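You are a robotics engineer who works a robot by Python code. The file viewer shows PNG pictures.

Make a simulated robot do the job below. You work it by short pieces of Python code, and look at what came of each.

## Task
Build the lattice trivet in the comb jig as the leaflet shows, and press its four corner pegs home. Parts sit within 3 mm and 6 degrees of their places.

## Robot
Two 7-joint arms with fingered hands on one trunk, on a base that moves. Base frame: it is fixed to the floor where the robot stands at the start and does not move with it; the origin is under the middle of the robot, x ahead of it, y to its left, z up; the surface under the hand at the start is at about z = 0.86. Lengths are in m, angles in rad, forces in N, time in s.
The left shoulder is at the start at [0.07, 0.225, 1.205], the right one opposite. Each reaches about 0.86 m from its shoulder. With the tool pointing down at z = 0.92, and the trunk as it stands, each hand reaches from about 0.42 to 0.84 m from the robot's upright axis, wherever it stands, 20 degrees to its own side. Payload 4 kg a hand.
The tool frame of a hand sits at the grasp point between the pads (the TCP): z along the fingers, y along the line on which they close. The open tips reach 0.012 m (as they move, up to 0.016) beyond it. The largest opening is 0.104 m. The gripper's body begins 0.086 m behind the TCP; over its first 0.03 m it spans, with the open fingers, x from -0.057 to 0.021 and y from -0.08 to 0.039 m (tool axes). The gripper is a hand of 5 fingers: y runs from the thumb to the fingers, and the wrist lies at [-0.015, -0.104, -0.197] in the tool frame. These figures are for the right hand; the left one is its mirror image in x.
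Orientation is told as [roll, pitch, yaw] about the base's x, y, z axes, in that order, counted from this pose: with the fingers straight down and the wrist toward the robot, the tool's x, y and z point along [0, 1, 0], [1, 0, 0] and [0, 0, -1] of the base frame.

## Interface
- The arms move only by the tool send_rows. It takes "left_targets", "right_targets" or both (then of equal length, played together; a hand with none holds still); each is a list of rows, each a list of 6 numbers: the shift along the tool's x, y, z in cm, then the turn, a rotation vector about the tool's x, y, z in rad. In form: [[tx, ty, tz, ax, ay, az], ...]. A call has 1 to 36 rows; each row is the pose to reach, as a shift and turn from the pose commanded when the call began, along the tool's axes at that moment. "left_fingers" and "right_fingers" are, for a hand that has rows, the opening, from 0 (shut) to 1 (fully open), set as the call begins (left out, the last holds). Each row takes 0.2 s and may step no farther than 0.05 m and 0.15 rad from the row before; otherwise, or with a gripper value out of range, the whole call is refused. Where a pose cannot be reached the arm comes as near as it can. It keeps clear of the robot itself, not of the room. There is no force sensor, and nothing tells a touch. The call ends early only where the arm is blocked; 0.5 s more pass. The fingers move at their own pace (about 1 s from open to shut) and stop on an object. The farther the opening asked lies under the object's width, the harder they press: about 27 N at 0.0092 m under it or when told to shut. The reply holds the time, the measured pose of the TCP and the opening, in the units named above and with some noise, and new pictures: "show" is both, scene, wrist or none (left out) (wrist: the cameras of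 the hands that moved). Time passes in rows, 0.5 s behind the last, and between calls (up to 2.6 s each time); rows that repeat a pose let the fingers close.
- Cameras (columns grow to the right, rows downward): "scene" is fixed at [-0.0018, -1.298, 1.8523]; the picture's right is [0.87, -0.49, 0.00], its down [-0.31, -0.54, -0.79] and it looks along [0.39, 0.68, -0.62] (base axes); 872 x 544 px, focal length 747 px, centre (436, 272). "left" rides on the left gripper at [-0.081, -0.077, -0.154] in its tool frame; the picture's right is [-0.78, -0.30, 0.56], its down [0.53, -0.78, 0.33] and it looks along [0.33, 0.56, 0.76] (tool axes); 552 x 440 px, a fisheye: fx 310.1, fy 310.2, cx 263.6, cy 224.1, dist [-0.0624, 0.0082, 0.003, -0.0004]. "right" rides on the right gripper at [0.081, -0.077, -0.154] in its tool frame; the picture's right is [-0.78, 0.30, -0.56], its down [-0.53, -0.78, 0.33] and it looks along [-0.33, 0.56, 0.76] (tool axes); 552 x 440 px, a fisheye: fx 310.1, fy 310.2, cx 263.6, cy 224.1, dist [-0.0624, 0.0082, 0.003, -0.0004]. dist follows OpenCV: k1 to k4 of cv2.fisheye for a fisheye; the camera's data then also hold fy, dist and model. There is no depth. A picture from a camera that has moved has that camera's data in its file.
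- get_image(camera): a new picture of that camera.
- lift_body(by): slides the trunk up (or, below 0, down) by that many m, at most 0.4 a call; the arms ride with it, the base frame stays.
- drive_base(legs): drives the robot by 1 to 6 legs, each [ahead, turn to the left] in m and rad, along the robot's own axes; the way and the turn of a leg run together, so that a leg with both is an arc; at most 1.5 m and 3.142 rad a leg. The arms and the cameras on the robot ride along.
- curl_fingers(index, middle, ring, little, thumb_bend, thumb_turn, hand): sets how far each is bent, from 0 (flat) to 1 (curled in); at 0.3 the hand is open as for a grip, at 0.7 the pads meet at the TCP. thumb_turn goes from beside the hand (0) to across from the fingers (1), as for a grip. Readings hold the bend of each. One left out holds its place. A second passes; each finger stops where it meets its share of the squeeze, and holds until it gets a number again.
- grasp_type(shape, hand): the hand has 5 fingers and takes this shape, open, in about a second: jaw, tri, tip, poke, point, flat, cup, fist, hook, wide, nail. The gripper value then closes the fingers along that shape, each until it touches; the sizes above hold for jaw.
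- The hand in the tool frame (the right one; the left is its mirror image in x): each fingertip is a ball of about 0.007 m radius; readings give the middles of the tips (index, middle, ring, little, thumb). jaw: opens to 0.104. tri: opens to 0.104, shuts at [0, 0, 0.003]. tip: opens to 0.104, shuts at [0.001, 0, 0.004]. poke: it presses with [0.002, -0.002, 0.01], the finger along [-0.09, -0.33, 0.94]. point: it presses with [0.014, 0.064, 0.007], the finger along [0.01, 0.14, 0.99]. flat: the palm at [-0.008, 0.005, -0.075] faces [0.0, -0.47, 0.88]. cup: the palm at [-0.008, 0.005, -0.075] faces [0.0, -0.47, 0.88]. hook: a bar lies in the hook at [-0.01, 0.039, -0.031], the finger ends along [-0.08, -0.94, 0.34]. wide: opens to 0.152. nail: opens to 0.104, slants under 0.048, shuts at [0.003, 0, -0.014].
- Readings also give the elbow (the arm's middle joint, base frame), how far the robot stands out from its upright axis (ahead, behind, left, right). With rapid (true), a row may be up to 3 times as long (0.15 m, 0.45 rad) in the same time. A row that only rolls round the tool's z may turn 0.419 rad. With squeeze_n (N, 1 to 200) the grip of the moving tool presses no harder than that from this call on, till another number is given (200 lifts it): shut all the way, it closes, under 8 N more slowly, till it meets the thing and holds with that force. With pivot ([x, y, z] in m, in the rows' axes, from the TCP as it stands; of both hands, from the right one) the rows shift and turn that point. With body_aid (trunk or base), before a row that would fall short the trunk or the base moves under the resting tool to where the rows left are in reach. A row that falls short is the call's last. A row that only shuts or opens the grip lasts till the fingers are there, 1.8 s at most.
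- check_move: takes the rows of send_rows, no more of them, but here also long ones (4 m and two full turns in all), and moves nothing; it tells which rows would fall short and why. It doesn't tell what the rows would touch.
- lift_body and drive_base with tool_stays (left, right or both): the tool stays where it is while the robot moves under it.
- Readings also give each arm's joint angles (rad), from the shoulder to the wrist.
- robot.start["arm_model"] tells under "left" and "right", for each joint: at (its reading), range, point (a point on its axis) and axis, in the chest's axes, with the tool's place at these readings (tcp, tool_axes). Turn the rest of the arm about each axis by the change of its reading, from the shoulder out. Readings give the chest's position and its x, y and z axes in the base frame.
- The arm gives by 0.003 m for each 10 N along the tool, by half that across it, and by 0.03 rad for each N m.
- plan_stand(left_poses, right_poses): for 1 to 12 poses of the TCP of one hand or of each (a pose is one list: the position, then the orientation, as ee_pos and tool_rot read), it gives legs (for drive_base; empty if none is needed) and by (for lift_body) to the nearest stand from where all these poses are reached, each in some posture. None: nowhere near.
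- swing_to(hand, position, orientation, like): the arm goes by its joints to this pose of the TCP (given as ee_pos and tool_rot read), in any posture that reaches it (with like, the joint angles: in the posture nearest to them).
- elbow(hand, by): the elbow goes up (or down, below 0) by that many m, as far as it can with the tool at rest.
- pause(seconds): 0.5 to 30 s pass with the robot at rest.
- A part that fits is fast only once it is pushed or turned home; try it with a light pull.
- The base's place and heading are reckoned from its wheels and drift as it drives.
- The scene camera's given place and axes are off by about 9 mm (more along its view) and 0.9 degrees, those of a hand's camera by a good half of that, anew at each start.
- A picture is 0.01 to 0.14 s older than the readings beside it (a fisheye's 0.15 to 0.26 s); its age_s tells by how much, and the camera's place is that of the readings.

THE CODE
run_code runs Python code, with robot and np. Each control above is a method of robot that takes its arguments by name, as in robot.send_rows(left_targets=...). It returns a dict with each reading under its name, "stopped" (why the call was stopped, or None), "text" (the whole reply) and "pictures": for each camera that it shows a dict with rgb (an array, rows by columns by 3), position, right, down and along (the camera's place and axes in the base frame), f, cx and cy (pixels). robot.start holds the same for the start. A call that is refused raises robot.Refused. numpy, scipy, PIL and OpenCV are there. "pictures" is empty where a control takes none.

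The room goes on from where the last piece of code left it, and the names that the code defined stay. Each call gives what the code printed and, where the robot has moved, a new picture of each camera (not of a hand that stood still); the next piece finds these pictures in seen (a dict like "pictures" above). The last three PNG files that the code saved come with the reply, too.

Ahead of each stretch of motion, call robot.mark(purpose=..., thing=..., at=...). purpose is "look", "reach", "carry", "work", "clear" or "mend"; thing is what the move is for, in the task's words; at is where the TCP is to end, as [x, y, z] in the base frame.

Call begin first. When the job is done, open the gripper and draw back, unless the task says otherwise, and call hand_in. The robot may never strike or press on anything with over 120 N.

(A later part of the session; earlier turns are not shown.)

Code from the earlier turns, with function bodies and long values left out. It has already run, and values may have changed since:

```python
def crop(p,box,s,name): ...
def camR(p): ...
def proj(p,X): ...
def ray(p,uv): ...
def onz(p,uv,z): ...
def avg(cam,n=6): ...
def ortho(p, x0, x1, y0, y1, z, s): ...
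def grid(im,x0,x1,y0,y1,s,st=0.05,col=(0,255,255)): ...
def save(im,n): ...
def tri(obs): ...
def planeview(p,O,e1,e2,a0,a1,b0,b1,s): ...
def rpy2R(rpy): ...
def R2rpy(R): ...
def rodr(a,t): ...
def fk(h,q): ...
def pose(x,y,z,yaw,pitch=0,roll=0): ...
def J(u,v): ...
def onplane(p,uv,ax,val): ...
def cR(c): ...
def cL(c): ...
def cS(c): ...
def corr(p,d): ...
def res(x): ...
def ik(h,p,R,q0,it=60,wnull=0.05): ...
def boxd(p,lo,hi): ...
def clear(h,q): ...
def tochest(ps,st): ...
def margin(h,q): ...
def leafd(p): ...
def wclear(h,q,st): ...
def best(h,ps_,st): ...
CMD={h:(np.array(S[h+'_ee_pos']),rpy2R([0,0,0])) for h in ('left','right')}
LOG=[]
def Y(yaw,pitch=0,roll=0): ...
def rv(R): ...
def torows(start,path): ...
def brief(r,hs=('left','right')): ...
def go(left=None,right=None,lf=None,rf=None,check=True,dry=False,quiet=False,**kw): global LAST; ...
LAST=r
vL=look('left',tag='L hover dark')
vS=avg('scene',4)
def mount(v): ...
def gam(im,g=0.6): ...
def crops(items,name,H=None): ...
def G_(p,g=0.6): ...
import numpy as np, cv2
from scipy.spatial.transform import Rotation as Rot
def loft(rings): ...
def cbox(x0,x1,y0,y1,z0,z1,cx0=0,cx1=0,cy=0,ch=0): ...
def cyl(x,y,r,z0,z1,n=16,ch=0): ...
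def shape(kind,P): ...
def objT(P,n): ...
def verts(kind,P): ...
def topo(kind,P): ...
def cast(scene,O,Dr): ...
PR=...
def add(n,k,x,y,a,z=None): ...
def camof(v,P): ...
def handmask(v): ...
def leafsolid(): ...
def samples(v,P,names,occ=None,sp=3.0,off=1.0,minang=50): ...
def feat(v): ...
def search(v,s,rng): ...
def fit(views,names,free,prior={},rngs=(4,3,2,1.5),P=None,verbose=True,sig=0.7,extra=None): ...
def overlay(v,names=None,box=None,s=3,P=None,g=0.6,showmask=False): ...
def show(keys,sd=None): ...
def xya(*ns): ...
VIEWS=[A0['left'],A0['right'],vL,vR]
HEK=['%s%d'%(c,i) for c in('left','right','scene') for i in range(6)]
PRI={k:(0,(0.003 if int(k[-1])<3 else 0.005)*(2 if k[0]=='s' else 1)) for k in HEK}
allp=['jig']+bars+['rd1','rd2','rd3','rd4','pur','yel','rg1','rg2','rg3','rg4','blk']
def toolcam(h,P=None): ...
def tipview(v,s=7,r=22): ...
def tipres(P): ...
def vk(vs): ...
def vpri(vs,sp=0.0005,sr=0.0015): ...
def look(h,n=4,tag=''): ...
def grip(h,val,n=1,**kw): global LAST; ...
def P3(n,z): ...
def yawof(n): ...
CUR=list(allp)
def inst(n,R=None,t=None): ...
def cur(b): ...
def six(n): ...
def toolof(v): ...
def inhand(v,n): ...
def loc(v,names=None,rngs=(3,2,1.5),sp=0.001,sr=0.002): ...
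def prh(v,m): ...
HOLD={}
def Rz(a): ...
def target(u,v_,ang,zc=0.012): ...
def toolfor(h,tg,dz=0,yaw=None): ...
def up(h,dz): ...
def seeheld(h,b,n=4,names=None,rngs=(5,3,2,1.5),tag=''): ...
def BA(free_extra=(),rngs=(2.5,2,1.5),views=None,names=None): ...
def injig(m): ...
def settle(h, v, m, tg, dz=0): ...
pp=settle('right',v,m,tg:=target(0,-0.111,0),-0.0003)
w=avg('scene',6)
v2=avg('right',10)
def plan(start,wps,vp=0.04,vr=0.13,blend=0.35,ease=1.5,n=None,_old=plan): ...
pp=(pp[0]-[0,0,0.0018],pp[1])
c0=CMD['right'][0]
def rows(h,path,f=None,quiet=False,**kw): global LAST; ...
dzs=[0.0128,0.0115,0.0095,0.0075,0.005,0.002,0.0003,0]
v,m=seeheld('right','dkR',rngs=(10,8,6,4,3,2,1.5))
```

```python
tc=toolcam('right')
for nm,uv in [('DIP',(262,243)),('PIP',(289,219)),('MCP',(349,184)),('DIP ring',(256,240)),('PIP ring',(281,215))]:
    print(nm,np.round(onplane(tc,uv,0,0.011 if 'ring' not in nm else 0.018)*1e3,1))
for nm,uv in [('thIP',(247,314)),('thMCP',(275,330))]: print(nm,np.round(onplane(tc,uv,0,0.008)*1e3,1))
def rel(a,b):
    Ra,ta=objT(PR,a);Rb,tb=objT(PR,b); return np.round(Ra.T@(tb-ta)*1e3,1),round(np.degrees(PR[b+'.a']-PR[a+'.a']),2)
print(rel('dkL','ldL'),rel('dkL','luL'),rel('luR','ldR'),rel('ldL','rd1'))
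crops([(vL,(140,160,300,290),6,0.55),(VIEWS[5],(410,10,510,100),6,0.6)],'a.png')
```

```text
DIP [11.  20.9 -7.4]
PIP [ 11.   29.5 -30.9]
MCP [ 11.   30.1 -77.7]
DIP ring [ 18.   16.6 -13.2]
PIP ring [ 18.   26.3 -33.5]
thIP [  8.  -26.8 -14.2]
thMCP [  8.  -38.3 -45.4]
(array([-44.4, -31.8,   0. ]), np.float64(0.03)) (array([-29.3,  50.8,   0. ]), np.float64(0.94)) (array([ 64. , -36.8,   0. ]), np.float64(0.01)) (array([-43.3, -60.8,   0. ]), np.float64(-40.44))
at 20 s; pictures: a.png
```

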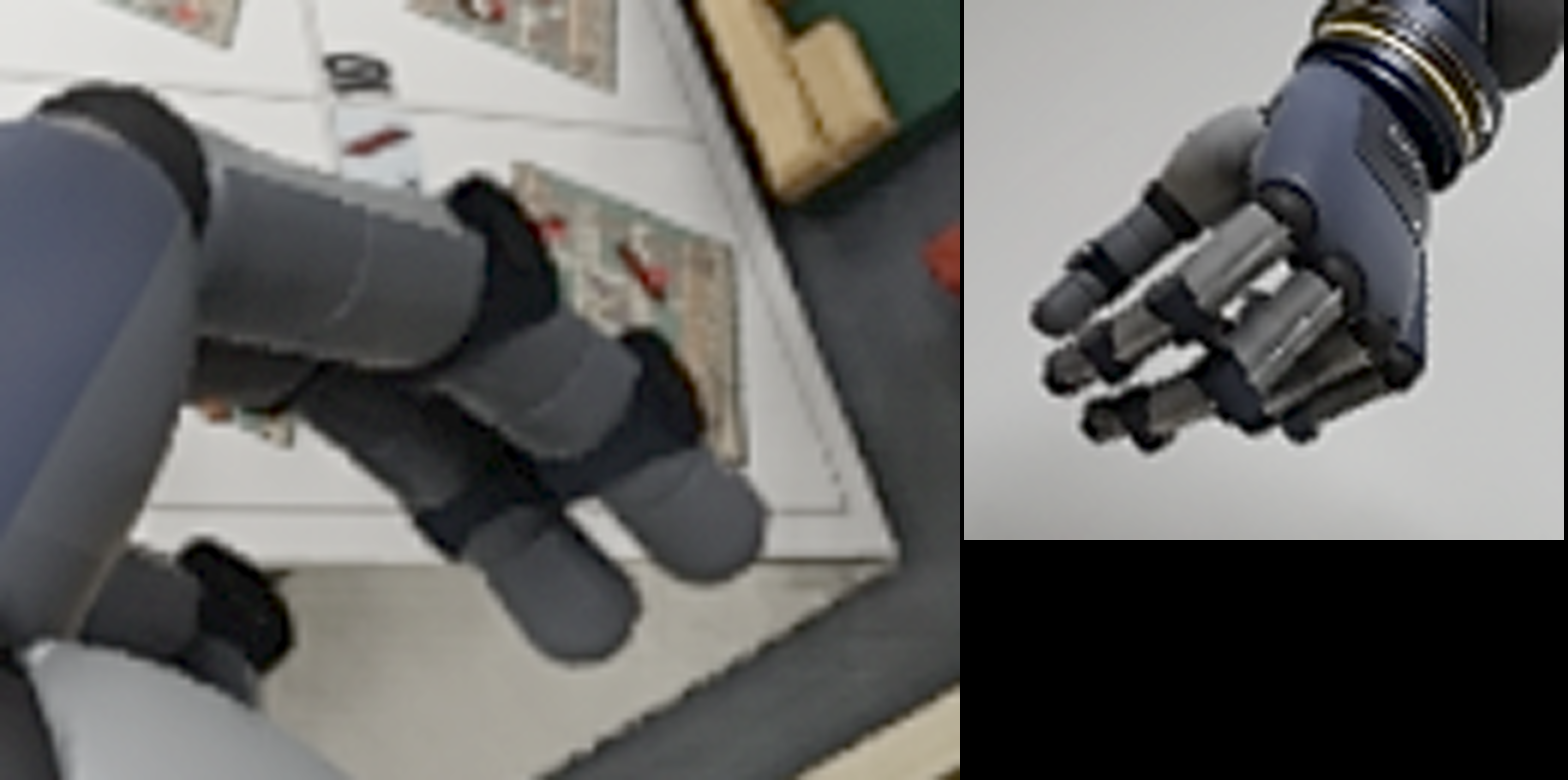

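```python
def plan(start,wps,vp=0.04,vr=0.13,blend=0.35,ease=1.5,n=None,eo=3.0):
    P=[start[0]]+[np.array(w[0],float) for w in wps]; Rs=[start[1]]+[w[1] for w in wps]
    vps=[w[2] if len(w)>2 else vp for w in wps]
    seg=[max(np.linalg.norm(P[i+1]-P[i])/vps[i],np.linalg.norm(rv(Rs[i+1]@Rs[i].T))/vr,1e-6) for i in range(len(wps))]
    T=np.r_[0,np.cumsum(seg)]
    def at(t):
        i=min(np.searchsorted(T,t,'right')-1,len(seg)-1); a=(t-T[i])/seg[i]
        return P[i]+a*(P[i+1]-P[i]),Rot.from_rotvec(a*rv(Rs[i+1]@Rs[i].T)).as_matrix()@Rs[i]
    def bl(t):
        for i in range(1,len(seg)):
            b=blend*min(seg[i-1],seg[i])
            if abs(t-T[i])<b:
                s=(t-T[i]+b)/(2*b); p0,r0=at(T[i]-b); p2,r2=at(T[i]+b)
                p=(1-s)**2*p0+2*s*(1-s)*P[i]+s*s*p2
                w=(1-s)**2*rv(r0@Rs[i].T)+s*s*rv(r2@Rs[i].T)
                return p,Rot.from_rotvec(w).as_matrix()@Rs[i]
        return at(t)
    N=n or max(3,int(np.ceil(T[-1]+ease/2+eo*2/3)))
    g=(np.arange(N*50)+.5)/50; vel=np.minimum(np.minimum(g/ease,((N-g)/eo)**2),1); s=np.cumsum(vel)[49::50]; s/=s[-1]
    return [bl(a*T[-1]) for a in s]
def go(left=None,right=None,lf=None,rf=None,check=True,dry=False,quiet=False,pre=0,**kw):
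    global LAST
    pk={k:kw.pop(k) for k in list(kw) if k in('vp','vr','blend','ease','n','eo')}
    W={h:w for h,w in(('left',left),('right',right)) if w is not None}
    ph={h:plan(CMD[h],w,**pk) for h,w in W.items()}; N=max(len(a) for a in ph.values()); pk['n']=N
    ph={h:[CMD[h]]*pre+plan(CMD[h],w,**pk) for h,w in W.items()}
    args={h+'_targets':torows(CMD[h],ph[h]) for h in W}
    if check or dry:
        c=robot.check_move(**args)
        if dry or not c['text'].startswith('every row is in reach'):
            print(N,'rows;',c['text'][:600])
            if not dry: raise RuntimeError('not in reach')
            return
    if lf is not None: args['left_fingers']=float(lf)
    if rf is not None: args['right_fingers']=float(rf)
    r=robot.send_rows(**args,**kw); LAST=r
    for h in W: CMD[h]=ph[h][-1]
    LOG.append((dict(CMD),{k:v for k,v in r.items() if k!='pictures'}))
    if not quiet or r['stopped']:
        brief(r,W)
        for h in W: print('  tips',r[h+'_fingertips'][:2],r[h+'_fingertips'][4])
    if r['stopped']: print(r['text']); raise RuntimeError('stopped')
    return r
PLACED=[]
def placed(b,u,v_,ang):
    c,R=target(u,v_,ang,0); m=inst(cur(b),R,c); PLACED.append(m); return m
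placed('dkR',0,-0.111,0)
ZT=PR['zt']; ZG=ZT+0.0215
pR=P3('luR',ZG+0.04); pL=P3('dkL',ZG+0.035)
robot.mark(purpose='clear',thing='right dark bar',at=list(pR))
go(right=[up('right',0.045),(pR,Y(yawof('luR')+90))],left=[(pL,Y(yawof('dkL')-90))],rf=0.24,lf=0.205,pre=1,vp=0.035)
vl=look('left',tag='L over dkL'); vr_=look('right',tag='R over luR')
for w in(vl,vr_): w['objs']=list(CUR)
loc(vl);loc(vr_)
save(overlay(vl,s=2.7),'a.png')
```

```text
left t=22.7 pos [0.5599 0.1727 0.9152] rpy [ -0.3  -0.1 -82. ] err mm [-0.5  0.7  0.1] deg [-0.1   0.33  0.19] w 0.0211 q [ 0.87  0.6  -1.18  1.11  1.71 -0.98 -1.24] chest z 1.3849
right t=22.7 pos [ 0.4534 -0.3528  0.9194] rpy [ 0.2  0.1 98.3] err mm [-0.3  0.3 -0.7] deg [-0.08  0.16 -0.02] w 0.0261 q [ 0.33  0.63 -0.13  1.25  1.27 -1.7  -1.76] chest z 1.3849
  tips [[-0.0084, 0.0184, 0.0045], [0.0091, 0.017, 0.0022]] [0.0, -0.0177, 0.0034]
  tips [[0.0075, 0.0194, 0.005], [-0.0082, 0.0194, 0.0041]] [0.0002, -0.0206, 0.0023]
n 1589 med|e| 0.29
v9_0=1.18(0.16) v9_1=0.96(0.08) v9_2=0.63(0.11) v9_3=2.37(0.43) v9_4=4.75(0.60) v9_5=-5.33(0.29)
true tool - cmd: mm [ 0.15  1.2  -0.91] deg [0.02 0.49 0.07]
n 1414 med|e| 0.25
v10_0=-1.21(0.21) v10_1=0.59(0.06) v10_2=-1.35(0.19) v10_3=-0.85(0.39) v10_4=-1.49(0.74) v10_5=-2.59(0.29)
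true tool - cmd: mm [ 0.05 -0.94 -0.44] deg [ 0.06  0.01 -0.13]
at 23 s; pictures: scene, right, left, a.png
```

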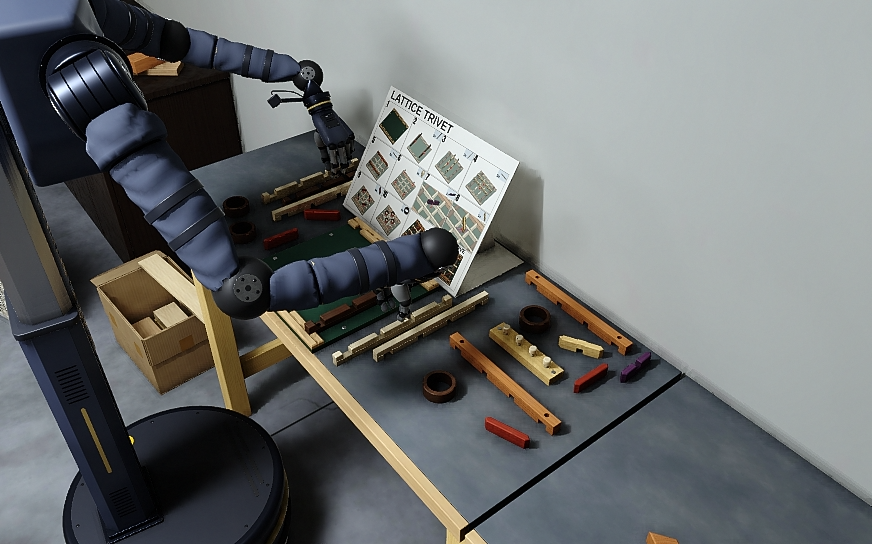

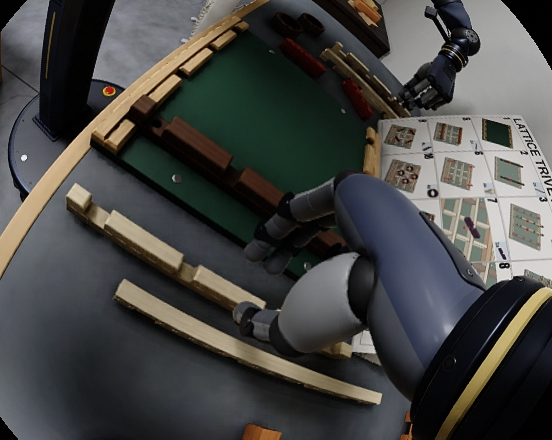

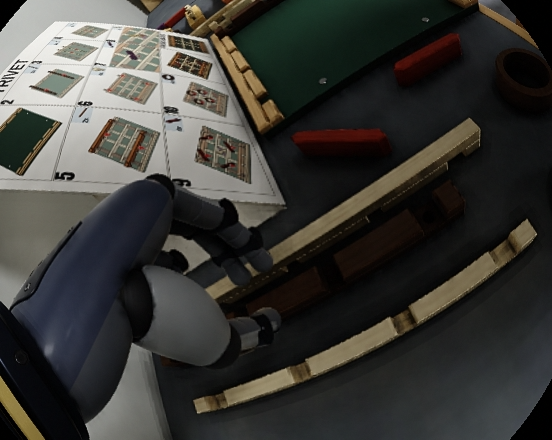

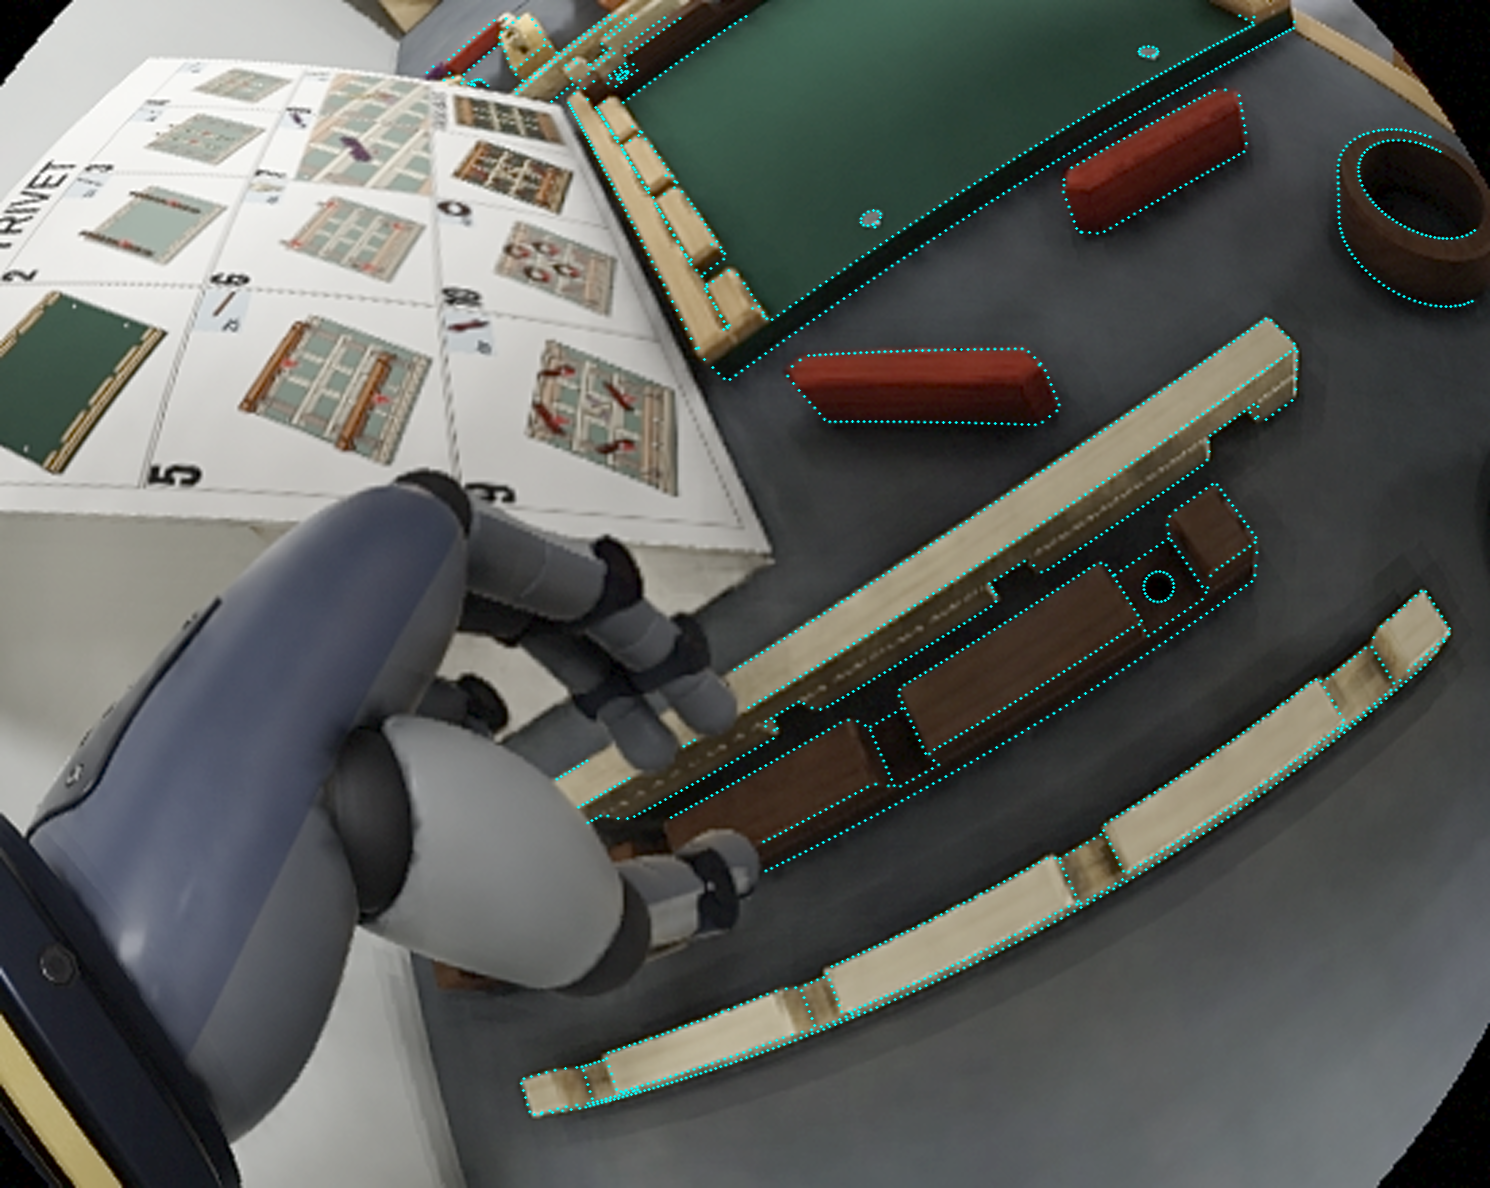

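```python
def vpri(vs,sp=0.0006,sr=0.002): return {k:(0,sp if int(k[-1])<3 else sr) for k in vk(vs)}
def BA(free_extra=(),rngs=(2,1.5),views=None,names=None):
    vs=(views or VIEWS)+[vS]; names=names or allp
    return fit(vs,names,HEK+xya(*names)+['zt']+list(free_extra)+vk(vs),{**PRI,**vpri(vs)},rngs=rngs,extra=tipres)
BAV=[w for i,w in enumerate(VIEWS) if i not in(6,7)]
sd=BA(['t','jh'],views=BAV); show(HEK);show(['zt','t','jh'],sd);show(xya('jig','dkL','ldL','luL','luR'),sd)
def bias(v):
    p,R=toolof(v); return p-v['cmd'][0],R@v['cmd'][1].T
def unb(v,p,R):
    b,Q=bias(v); return np.array(p)-b,Q.T@R
print(bias(vl)[0]*1e3,np.degrees(rv(bias(vl)[1])),bias(vr_)[0]*1e3,np.degrees(rv(bias(vr_)[1])))
ZT=PR['zt']; ZG=ZT+0.0215
R=Y(yawof('dkL')-90); p,R=unb(vl,P3('dkL',ZG+0.0005)-R[:,1]*0.0013,R)
robot.mark(purpose='reach',thing='left dark bar',at=list(p))
go(left=[(p+[0,0,0.016],R),(p,R,0.008)],vp=0.015)
v=look('left',tag='L astride dkL'); loc(v)
save(overlay(v,s=4,box=(170,100,552,400)),'a.png')
```

```text
n 15036 med|e| 0.21
left0=3.28 left1=-5.48 left2=8.02 left3=-2.89 left4=5.55 left5=-9.44 right0=2.63 right1=-1.54 right2=-1.00 right3=0.16 right4=-0.42 right5=5.11 scene0=-9.49 scene1=-4.17 scene2=0.35 scene3=-16.35 scene4=12.30 scene5=-0.99
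zt=858.63(0.66) t=11.43(0.07) jh=9.91(0.10)
jig.x=422.10(0.31) jig.y=-157.19(0.28) jig.a=7.94(0.06) dkL.x=560.26(0.52) dkL.y=172.33(0.35) dkL.a=7.96(0.09) ldL.x=520.41(0.50) ldL.y=134.40(0.33) ldL.a=7.88(0.07) luL.x=524.18(0.55) luL.y=218.57(0.33) luL.a=8.85(0.06) luR.x=453.97(0.31) luR.y=-353.23(0.28) luR.a=8.29(0.06)
[-0.03625669  1.191403   -0.94772491] [-0.00726696  0.38172945  0.21096367] [ 0.39248793 -1.23170371  0.02625819] [ 0.04819295  0.06227515 -0.09979591]
left t=24.4 pos [0.562  0.1722 0.8865] rpy [  0.9  -0.4 -82.2] err mm [ 1.9 -0.2  4.9] deg [-0.28 -0.58  0.04] w 0.0211 q [ 0.83  0.55 -1.16  1.01  1.72 -0.96 -1.34] chest z 1.385
  tips [[-0.0098, 0.0168, 0.0043], [0.0079, 0.0148, 0.0026]] [0.0, -0.0177, 0.0034]
n 1553 med|e| 0.28
v11_0=-0.18(0.14) v11_1=0.52(0.07) v11_2=-1.43(0.10) v11_3=3.68(0.45) v11_4=2.41(0.61) v11_5=-2.08(0.27)
true tool - cmd: mm [1.79 0.1  5.03] deg [-0.3  -0.42 -0.12]
at 24 s; pictures: scene, left, a.png
```

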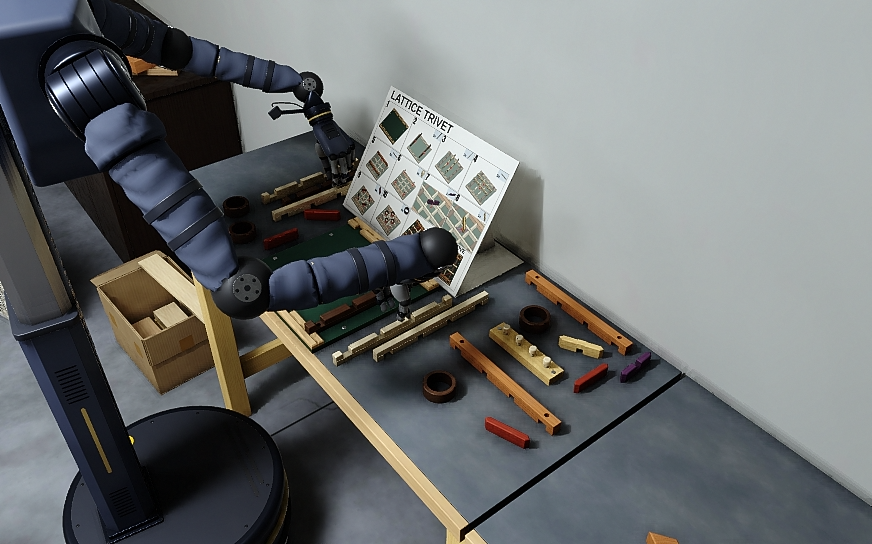

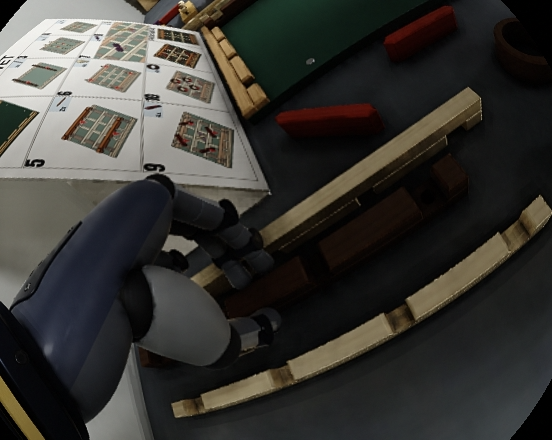

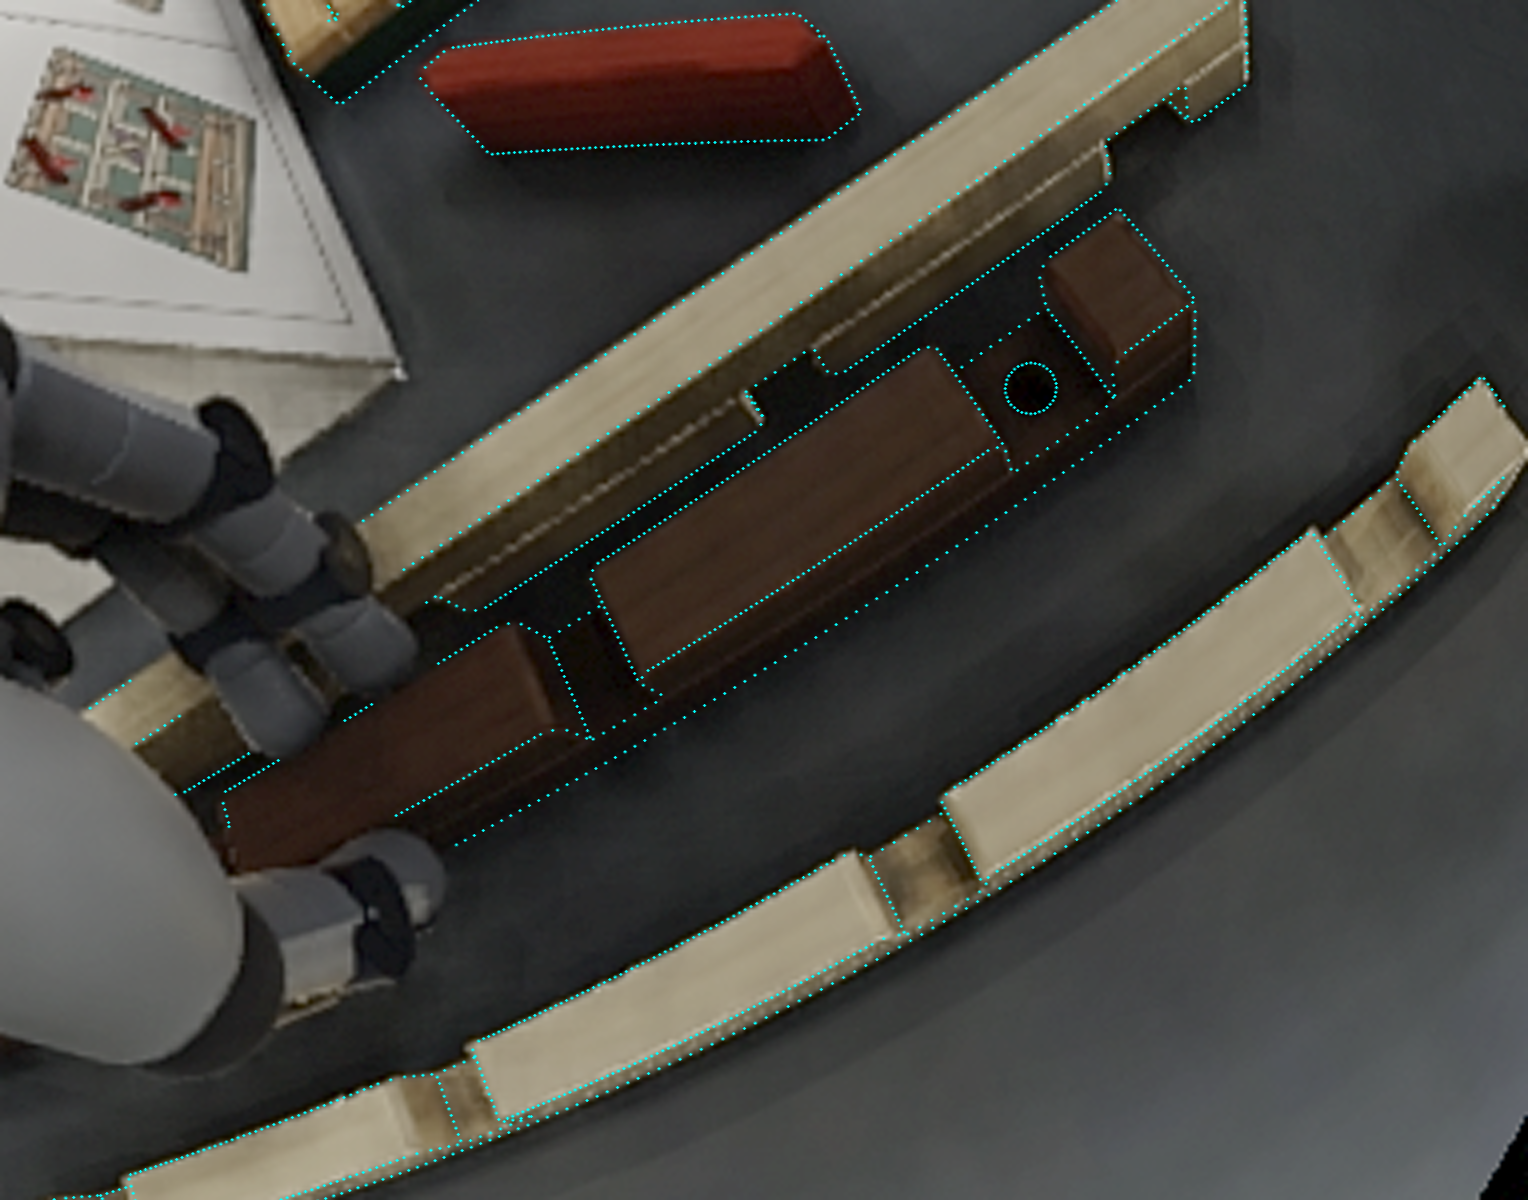

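```python
c,R=CMD['left']; yv=R[:,1]
robot.mark(purpose='reach',thing='left dark bar',at=list(c-yv*0.0035))
rows('left',[(c-yv*a+[0,0,b],R) for a,b in[(0.0015,0.004),(0.003,0.003),(0.0035,0.001),(0.0037,0)]])
v=look('left',tag='L astride dkL 2'); m=inst('dkL'); loc(v)
sd=fit([v],[m],six(m),rngs=(5,4,3,2,1.5)); show(six(m),sd); prh(v,m)
save(overlay(v,s=4,box=(170,100,552,400)),'a.png')
```

```text
left t=25.7 pos [0.5614 0.1745 0.884 ] rpy [  0.6  -0.5 -82.4] err mm [ 1.8 -1.6  2.4] deg [-0.38 -0.3  -0.19] w 0.022 q [ 0.83  0.56 -1.16  1.01  1.72 -0.96 -1.35] chest z 1.3858
tips [[-0.0091, 0.0183, 0.0046], [0.0088, 0.0173, 0.0041]] [0.0, -0.0177, 0.0034]
n 1261 med|e| 0.23
v12_0=0.72(0.16) v12_1=-0.65(0.08) v12_2=0.71(0.13) v12_3=1.94(0.50) v12_4=3.27(0.70) v12_5=-2.23(0.29)
true tool - cmd: mm [ 1.33 -1.3   3.23] deg [-0.27 -0.3  -0.25]
n 289 med|e| 0.17
dkL@1.x=560.47(0.09) dkL@1.y=172.80(0.21) dkL@1.z=1.09(0.28) dkL@1.a=8.68(0.11) dkL@1.r=-1.40(0.43) dkL@1.p=-1.51(0.17)
in hand mm [-1.21  1.54 13.09] axis [ 0.9997 -0.0205 -0.0152] up [-0.0156 -0.0178 -0.9997]
at 26 s; pictures: scene, left, a.png
```

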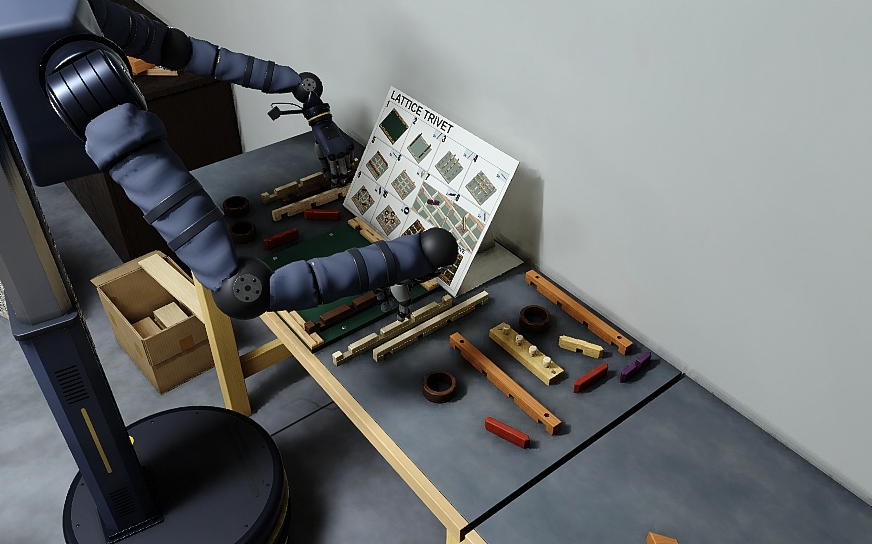

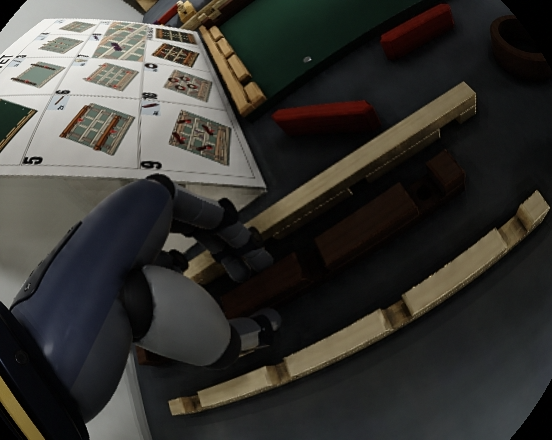

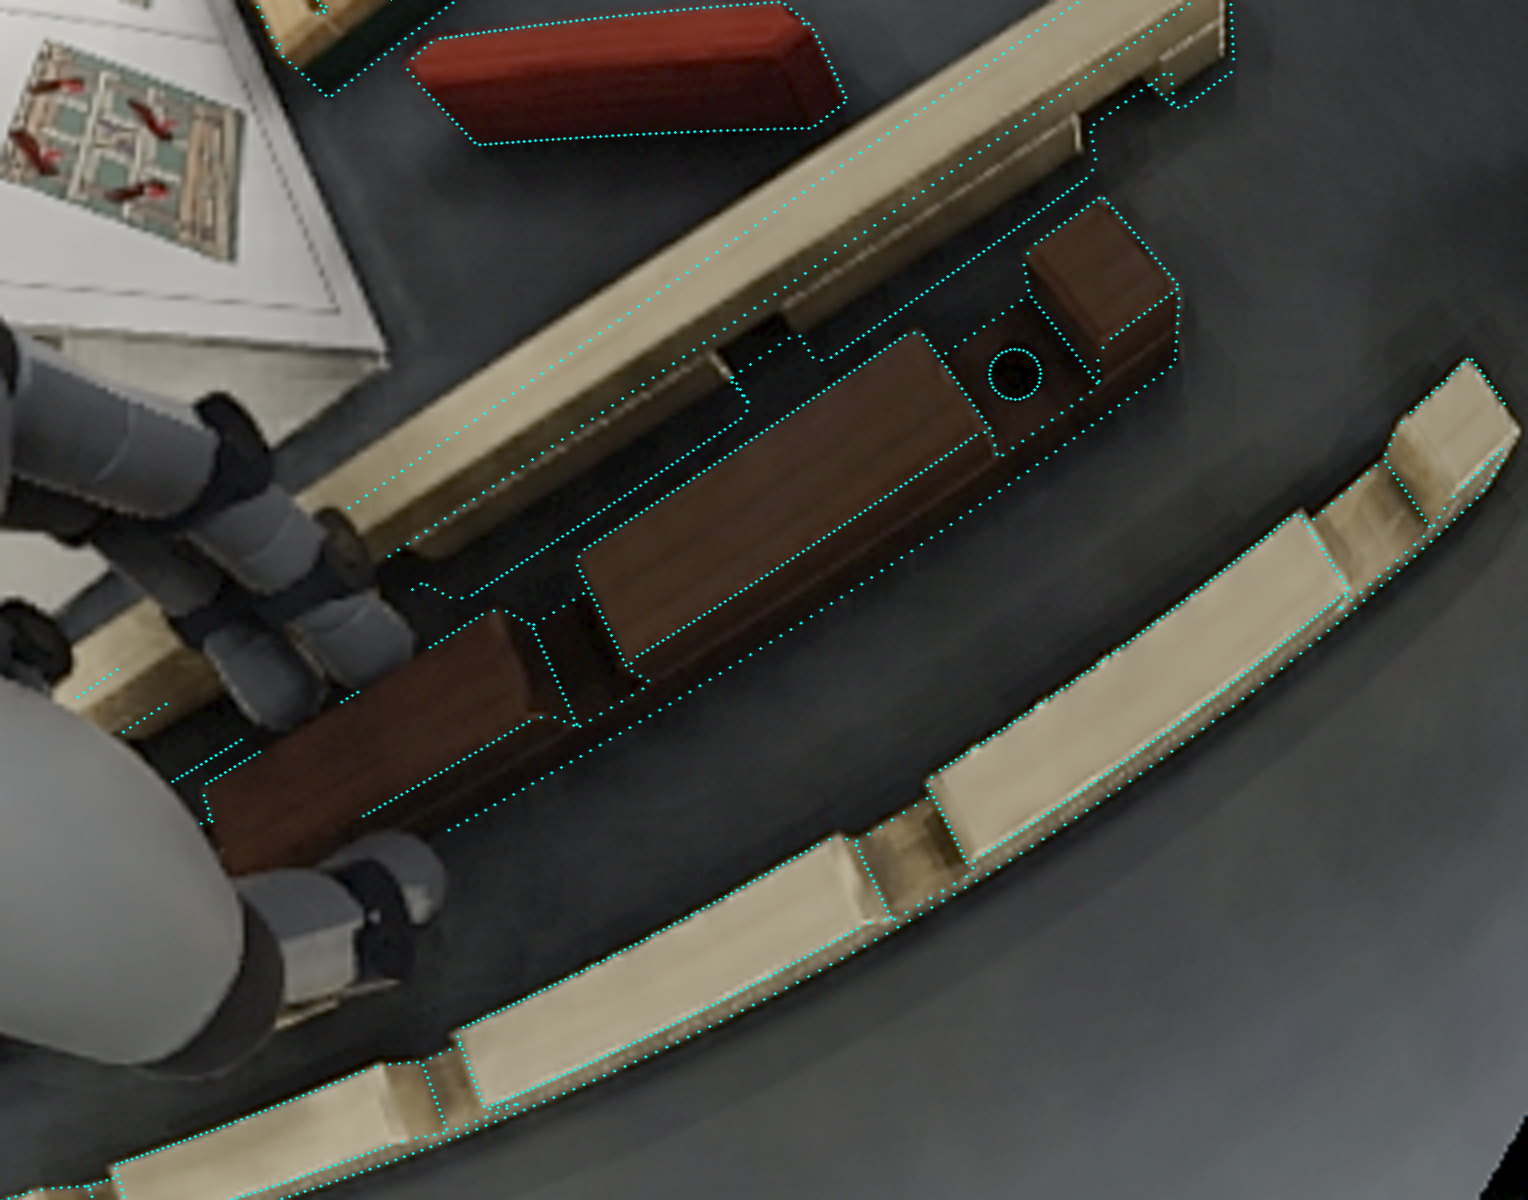

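```python
c,R=CMD['left']
rows('left',[(c+yv*0.002+[0,0,-0.0005],R),(c+yv*0.0025+[0,0,-0.0005],R)])
if LAST['left_ee_pos'][2]<0.8825:
    r=grip('left',0,squeeze_n=15)
v=look('left',tag='dkL gripped'); m=inst(cur('dkL')); m2=inst('ldL'); PR[m2+'.y']-=0.005; loc(v)
sd=fit([v],[m],six(m),rngs=(5,4,3,2,1.5)); show(six(m),sd); prh(v,m)
sd=fit([v],[m2],xya(m2)+[m2+'.r'],rngs=(10,8,5,3,2,1.5)); show(six(m2))
save(overlay(v,s=4,box=(170,70,552,400)),'a.png')
```

```text
left t=26.8 pos [0.5603 0.1744 0.8842] rpy [  0.6  -0.6 -82.3] err mm [0.3 0.8 3.1] deg [-0.55 -0.33 -0.02] w 0.0217 q [ 0.83  0.55 -1.16  1.01  1.72 -0.96 -1.35] chest z 1.3858
tips [[-0.0091, 0.0183, 0.0046], [0.0088, 0.0173, 0.0041]] [-0.0004, -0.0191, 0.002]
n 996 med|e| 0.23
v13_0=0.85(0.16) v13_1=-0.19(0.08) v13_2=-0.45(0.13) v13_3=1.96(0.51) v13_4=2.62(0.71) v13_5=-2.30(0.29)
true tool - cmd: mm [0.87 0.62 3.11] deg [-0.37 -0.2  -0.06]
n 303 med|e| 0.15
dkL@2.x=560.70(0.10) dkL@2.y=172.49(0.19) dkL@2.z=2.03(0.32) dkL@2.a=9.02(0.11) dkL@2.r=-12.40(0.41) dkL@2.p=-1.51(0.19)
in hand mm [-0.84 -0.94 11.8 ] axis [ 0.9996 -0.023  -0.0173] up [-0.0217 -0.2066 -0.9782]
n 261 med|e| 0.27
ldL@1.x=520.47 ldL@1.y=125.18 ldL@1.z=0.00 ldL@1.a=5.85 ldL@1.r=-14.82 ldL@1.p=0.00
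at 27 s; pictures: scene, a.png
```

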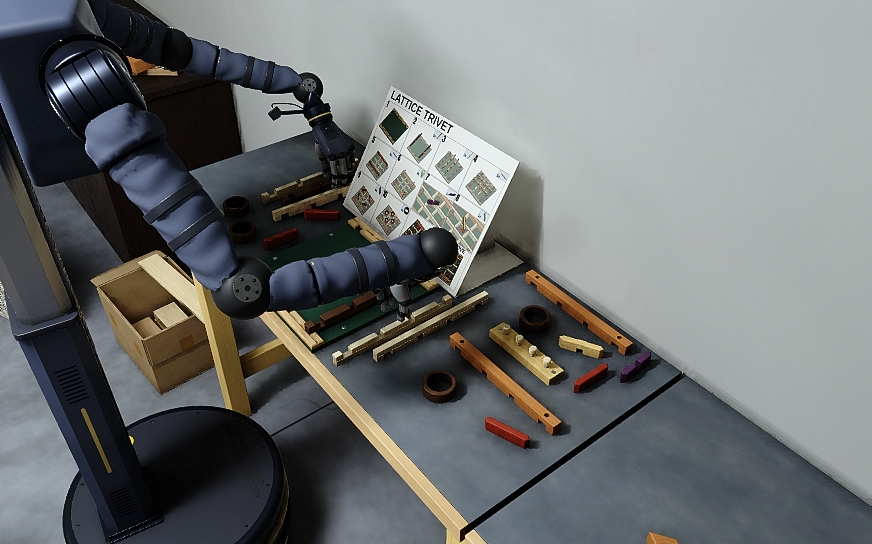

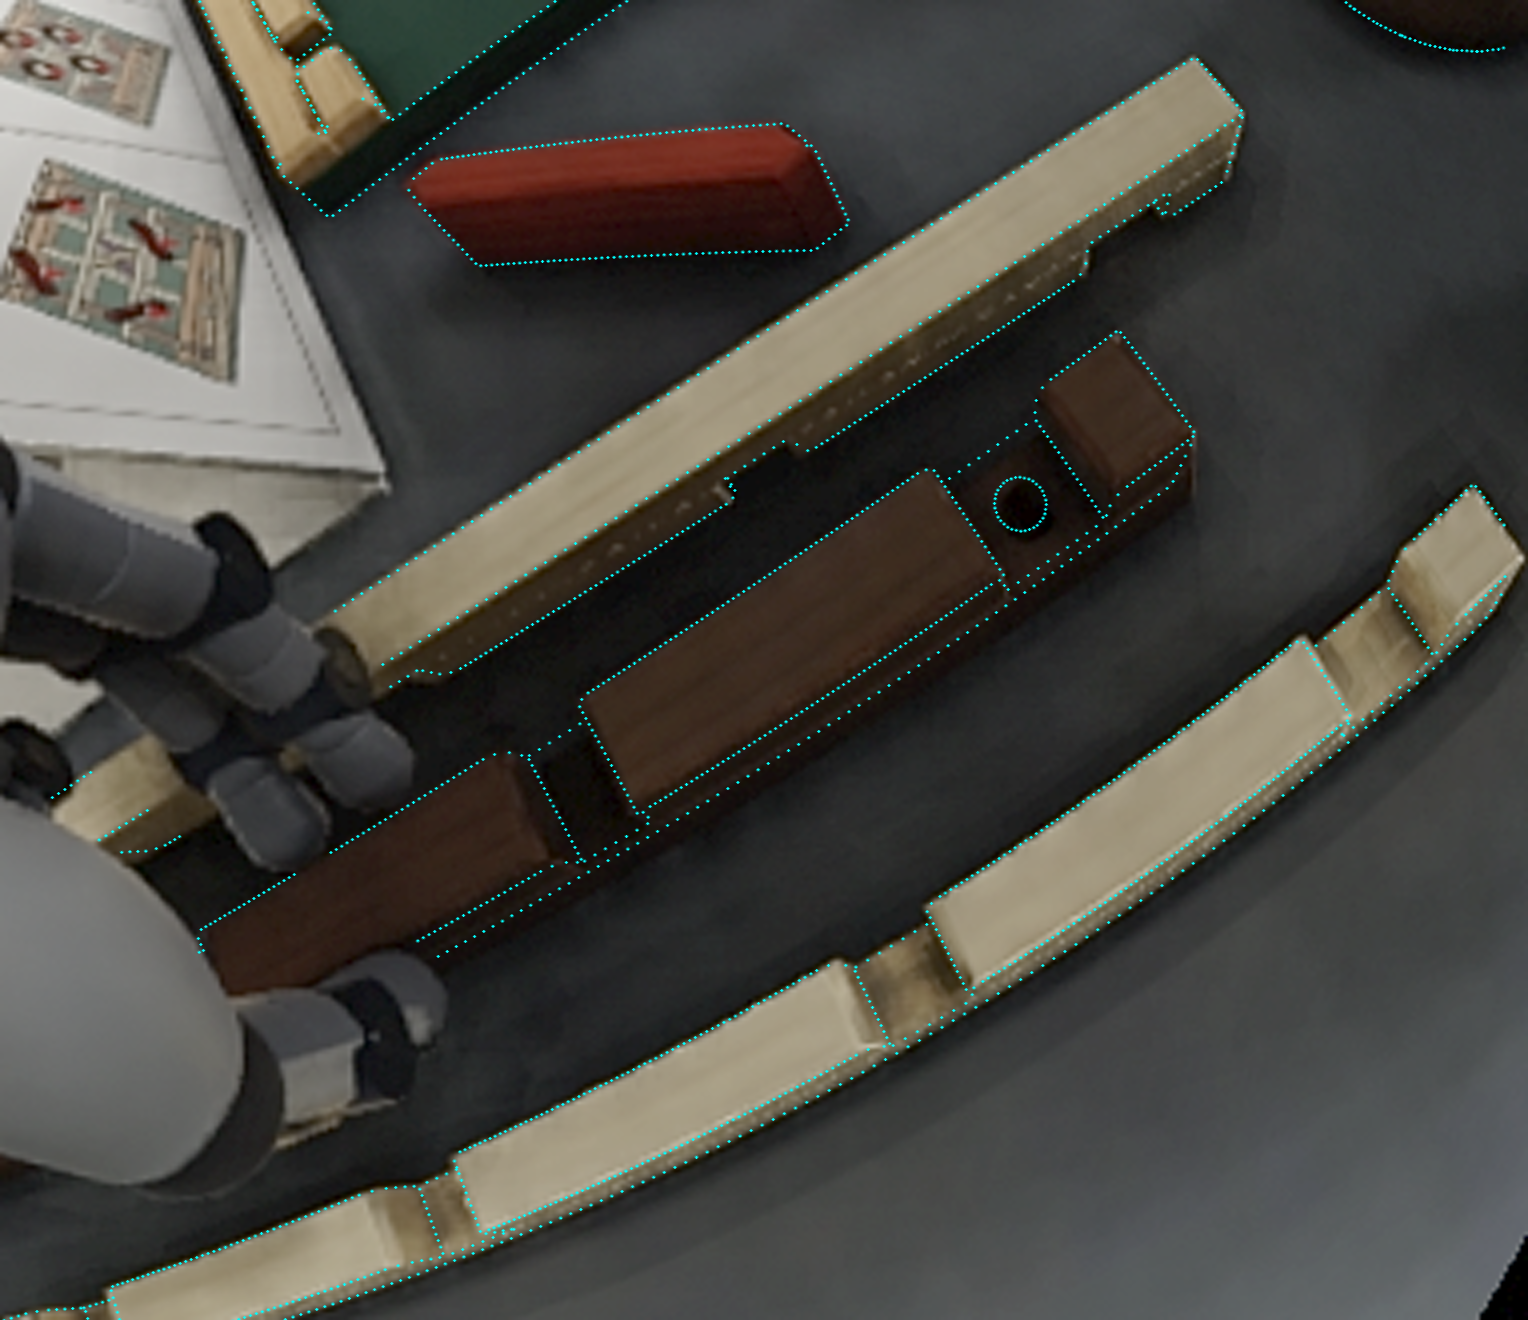

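```python
w=avg('scene',6); w['objs']=list(CUR); w2=look('right',6); w2['objs']=list(CUR); w2['id']=10; VIEWS.pop()
def marks(v,im,box,s,pts,col=(255,0,255)):
    cam=camof(v,PR)
    for p in pts:
        u=(proj(cam,p)+.5-box[:2])*s; cv2.circle(im,(int(u[0]),int(u[1])),int(0.007/np.linalg.norm(p-cam['position'])*cam['f']*s),col,1,cv2.LINE_AA)
    return im
p,R=toolof(v); tp=[p+R@np.array(t) for t in LAST['left_fingertips']]
def zoom(v,box,s,g=0.55): return cv2.resize(gam(v['rgb'][box[1]:box[3],box[0]:box[2]],g),None,fx=s,fy=s,interpolation=cv2.INTER_CUBIC)
b1=(305,140,365,200); b2=(380,65,450,135)
a=marks(w,zoom(w,b1,13),np.array(b1),13,tp); b=marks(w2,zoom(w2,b2,11),np.array(b2),11,tp)
save(np.concatenate([a[:770],b[:770]],1),'a.png')
save(tipview(v,s=9,r=26),'b.png')
print(LAST['left_fingertips'],LAST['left_bend'])
```

```text
[[-0.0091, 0.0183, 0.0046], [0.0088, 0.0173, 0.0041], [0.0254, -0.0072, -0.0552], [0.0354, -0.0086, -0.062], [-0.0004, -0.0191, 0.002]] [0.62, 0.62, 0.95, 0.96, 0.62, 1.0]
at 27 s; pictures: a.png, b.png
```

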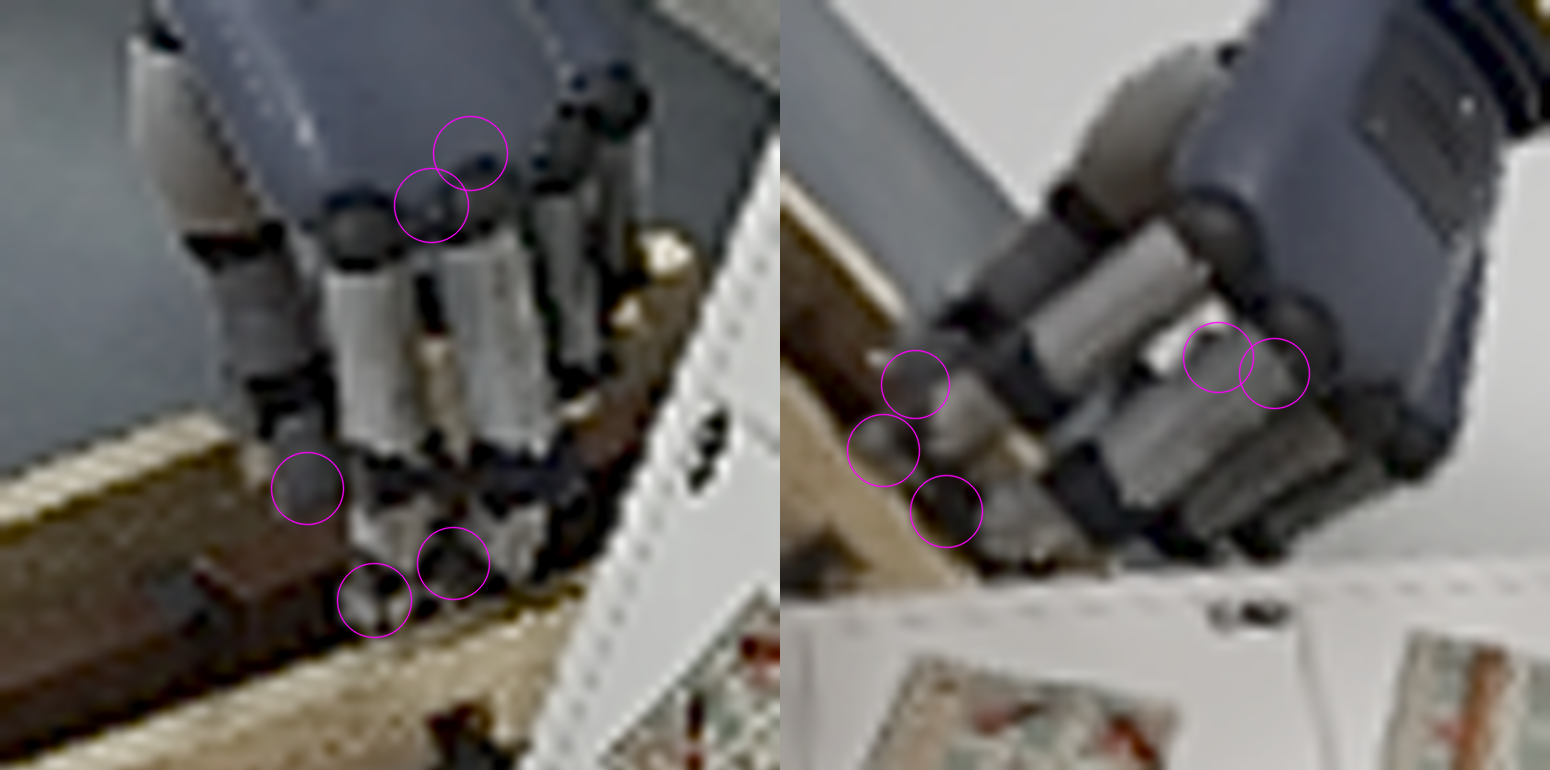

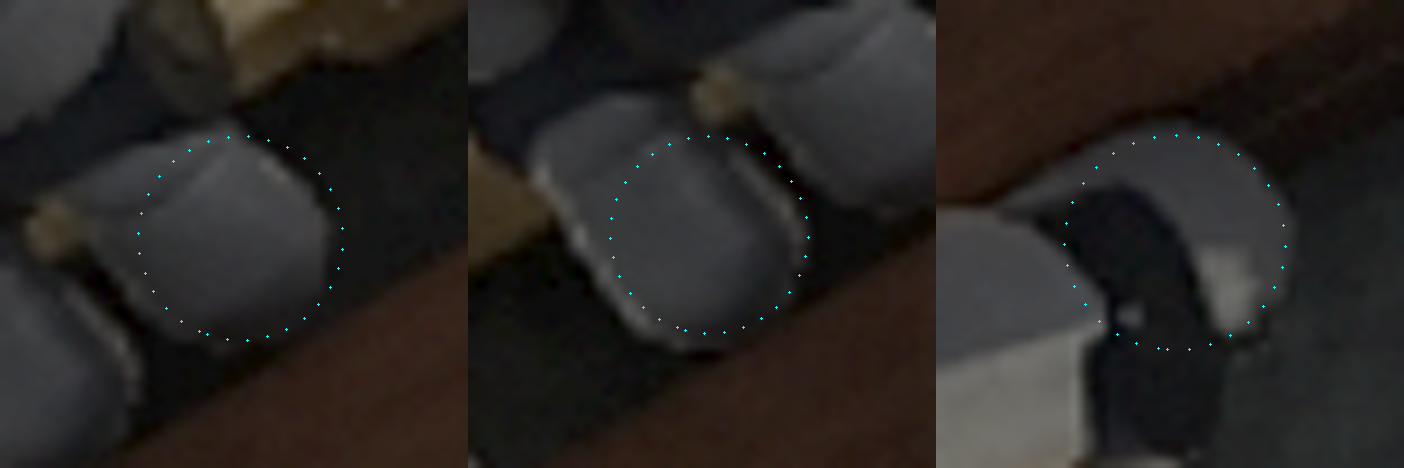

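```python
c,R=CMD['left']
robot.mark(purpose='mend',thing='left dark bar',at=list(c+[0,0,0.008]))
rows('left',[(c-yv*a+[0,0,b],R) for a,b in[(0.0,0.003),(0.0003,0.0055),(0.0006,0.0075),(0.0006,0.008)]])
v=look('left',tag='L eased'); m=inst(cur('dkL'),*objT(PR,'dkL')); m2=inst(cur('ldL')); PR[m2+'.r']=0; loc(v)
sd=fit([v],[m],xya(m),rngs=(4,3,2,1.5)); show(six(m)); prh(v,m)
sd=fit([v],[m2],xya(m2),rngs=(10,8,5,3,2,1.5)); show(six(m2)); print(rel(m,m2))
save(overlay(v,s=3.5,box=(170,70,552,400)),'a.png')
```

```text
left t=28.3 pos [0.5605 0.1733 0.888 ] rpy [  0.2  -0.1 -82.4] err mm [ 0.6 -0.9 -1.1] deg [-0.09  0.14 -0.19] w 0.0218 q [ 0.83  0.56 -1.16  1.03  1.71 -0.97 -1.32] chest z 1.3848
tips [[-0.0091, 0.0183, 0.0046], [0.0093, 0.0183, 0.004]] [-0.0002, -0.0181, 0.0024]
n 1002 med|e| 0.22
v14_0=-0.42(0.16) v14_1=-0.10(0.08) v14_2=-0.68(0.13) v14_3=2.88(0.50) v14_4=1.95(0.70) v14_5=-2.75(0.28)
true tool - cmd: mm [ 0.37 -0.8  -1.28] deg [-0.01  0.09 -0.16]
n 296 med|e| 0.21
dkL@3.x=560.35 dkL@3.y=174.95 dkL@3.z=0.00 dkL@3.a=8.15 dkL@3.r=0.00 dkL@3.p=0.00
in hand mm [ 0.23 -1.53 17.17] axis [ 0.9999 -0.01    0.005 ] up [ 5.e-03  7.e-04 -1.e+00]
n 268 med|e| 0.65
ldL@2.x=521.16 ldL@2.y=126.40 ldL@2.z=0.00 ldL@2.a=5.83 ldL@2.r=0.00 ldL@2.p=0.00
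(array([-45.7, -42.5,   0. ]), np.float64(-2.33))
at 28 s; pictures: scene, left, a.png
```

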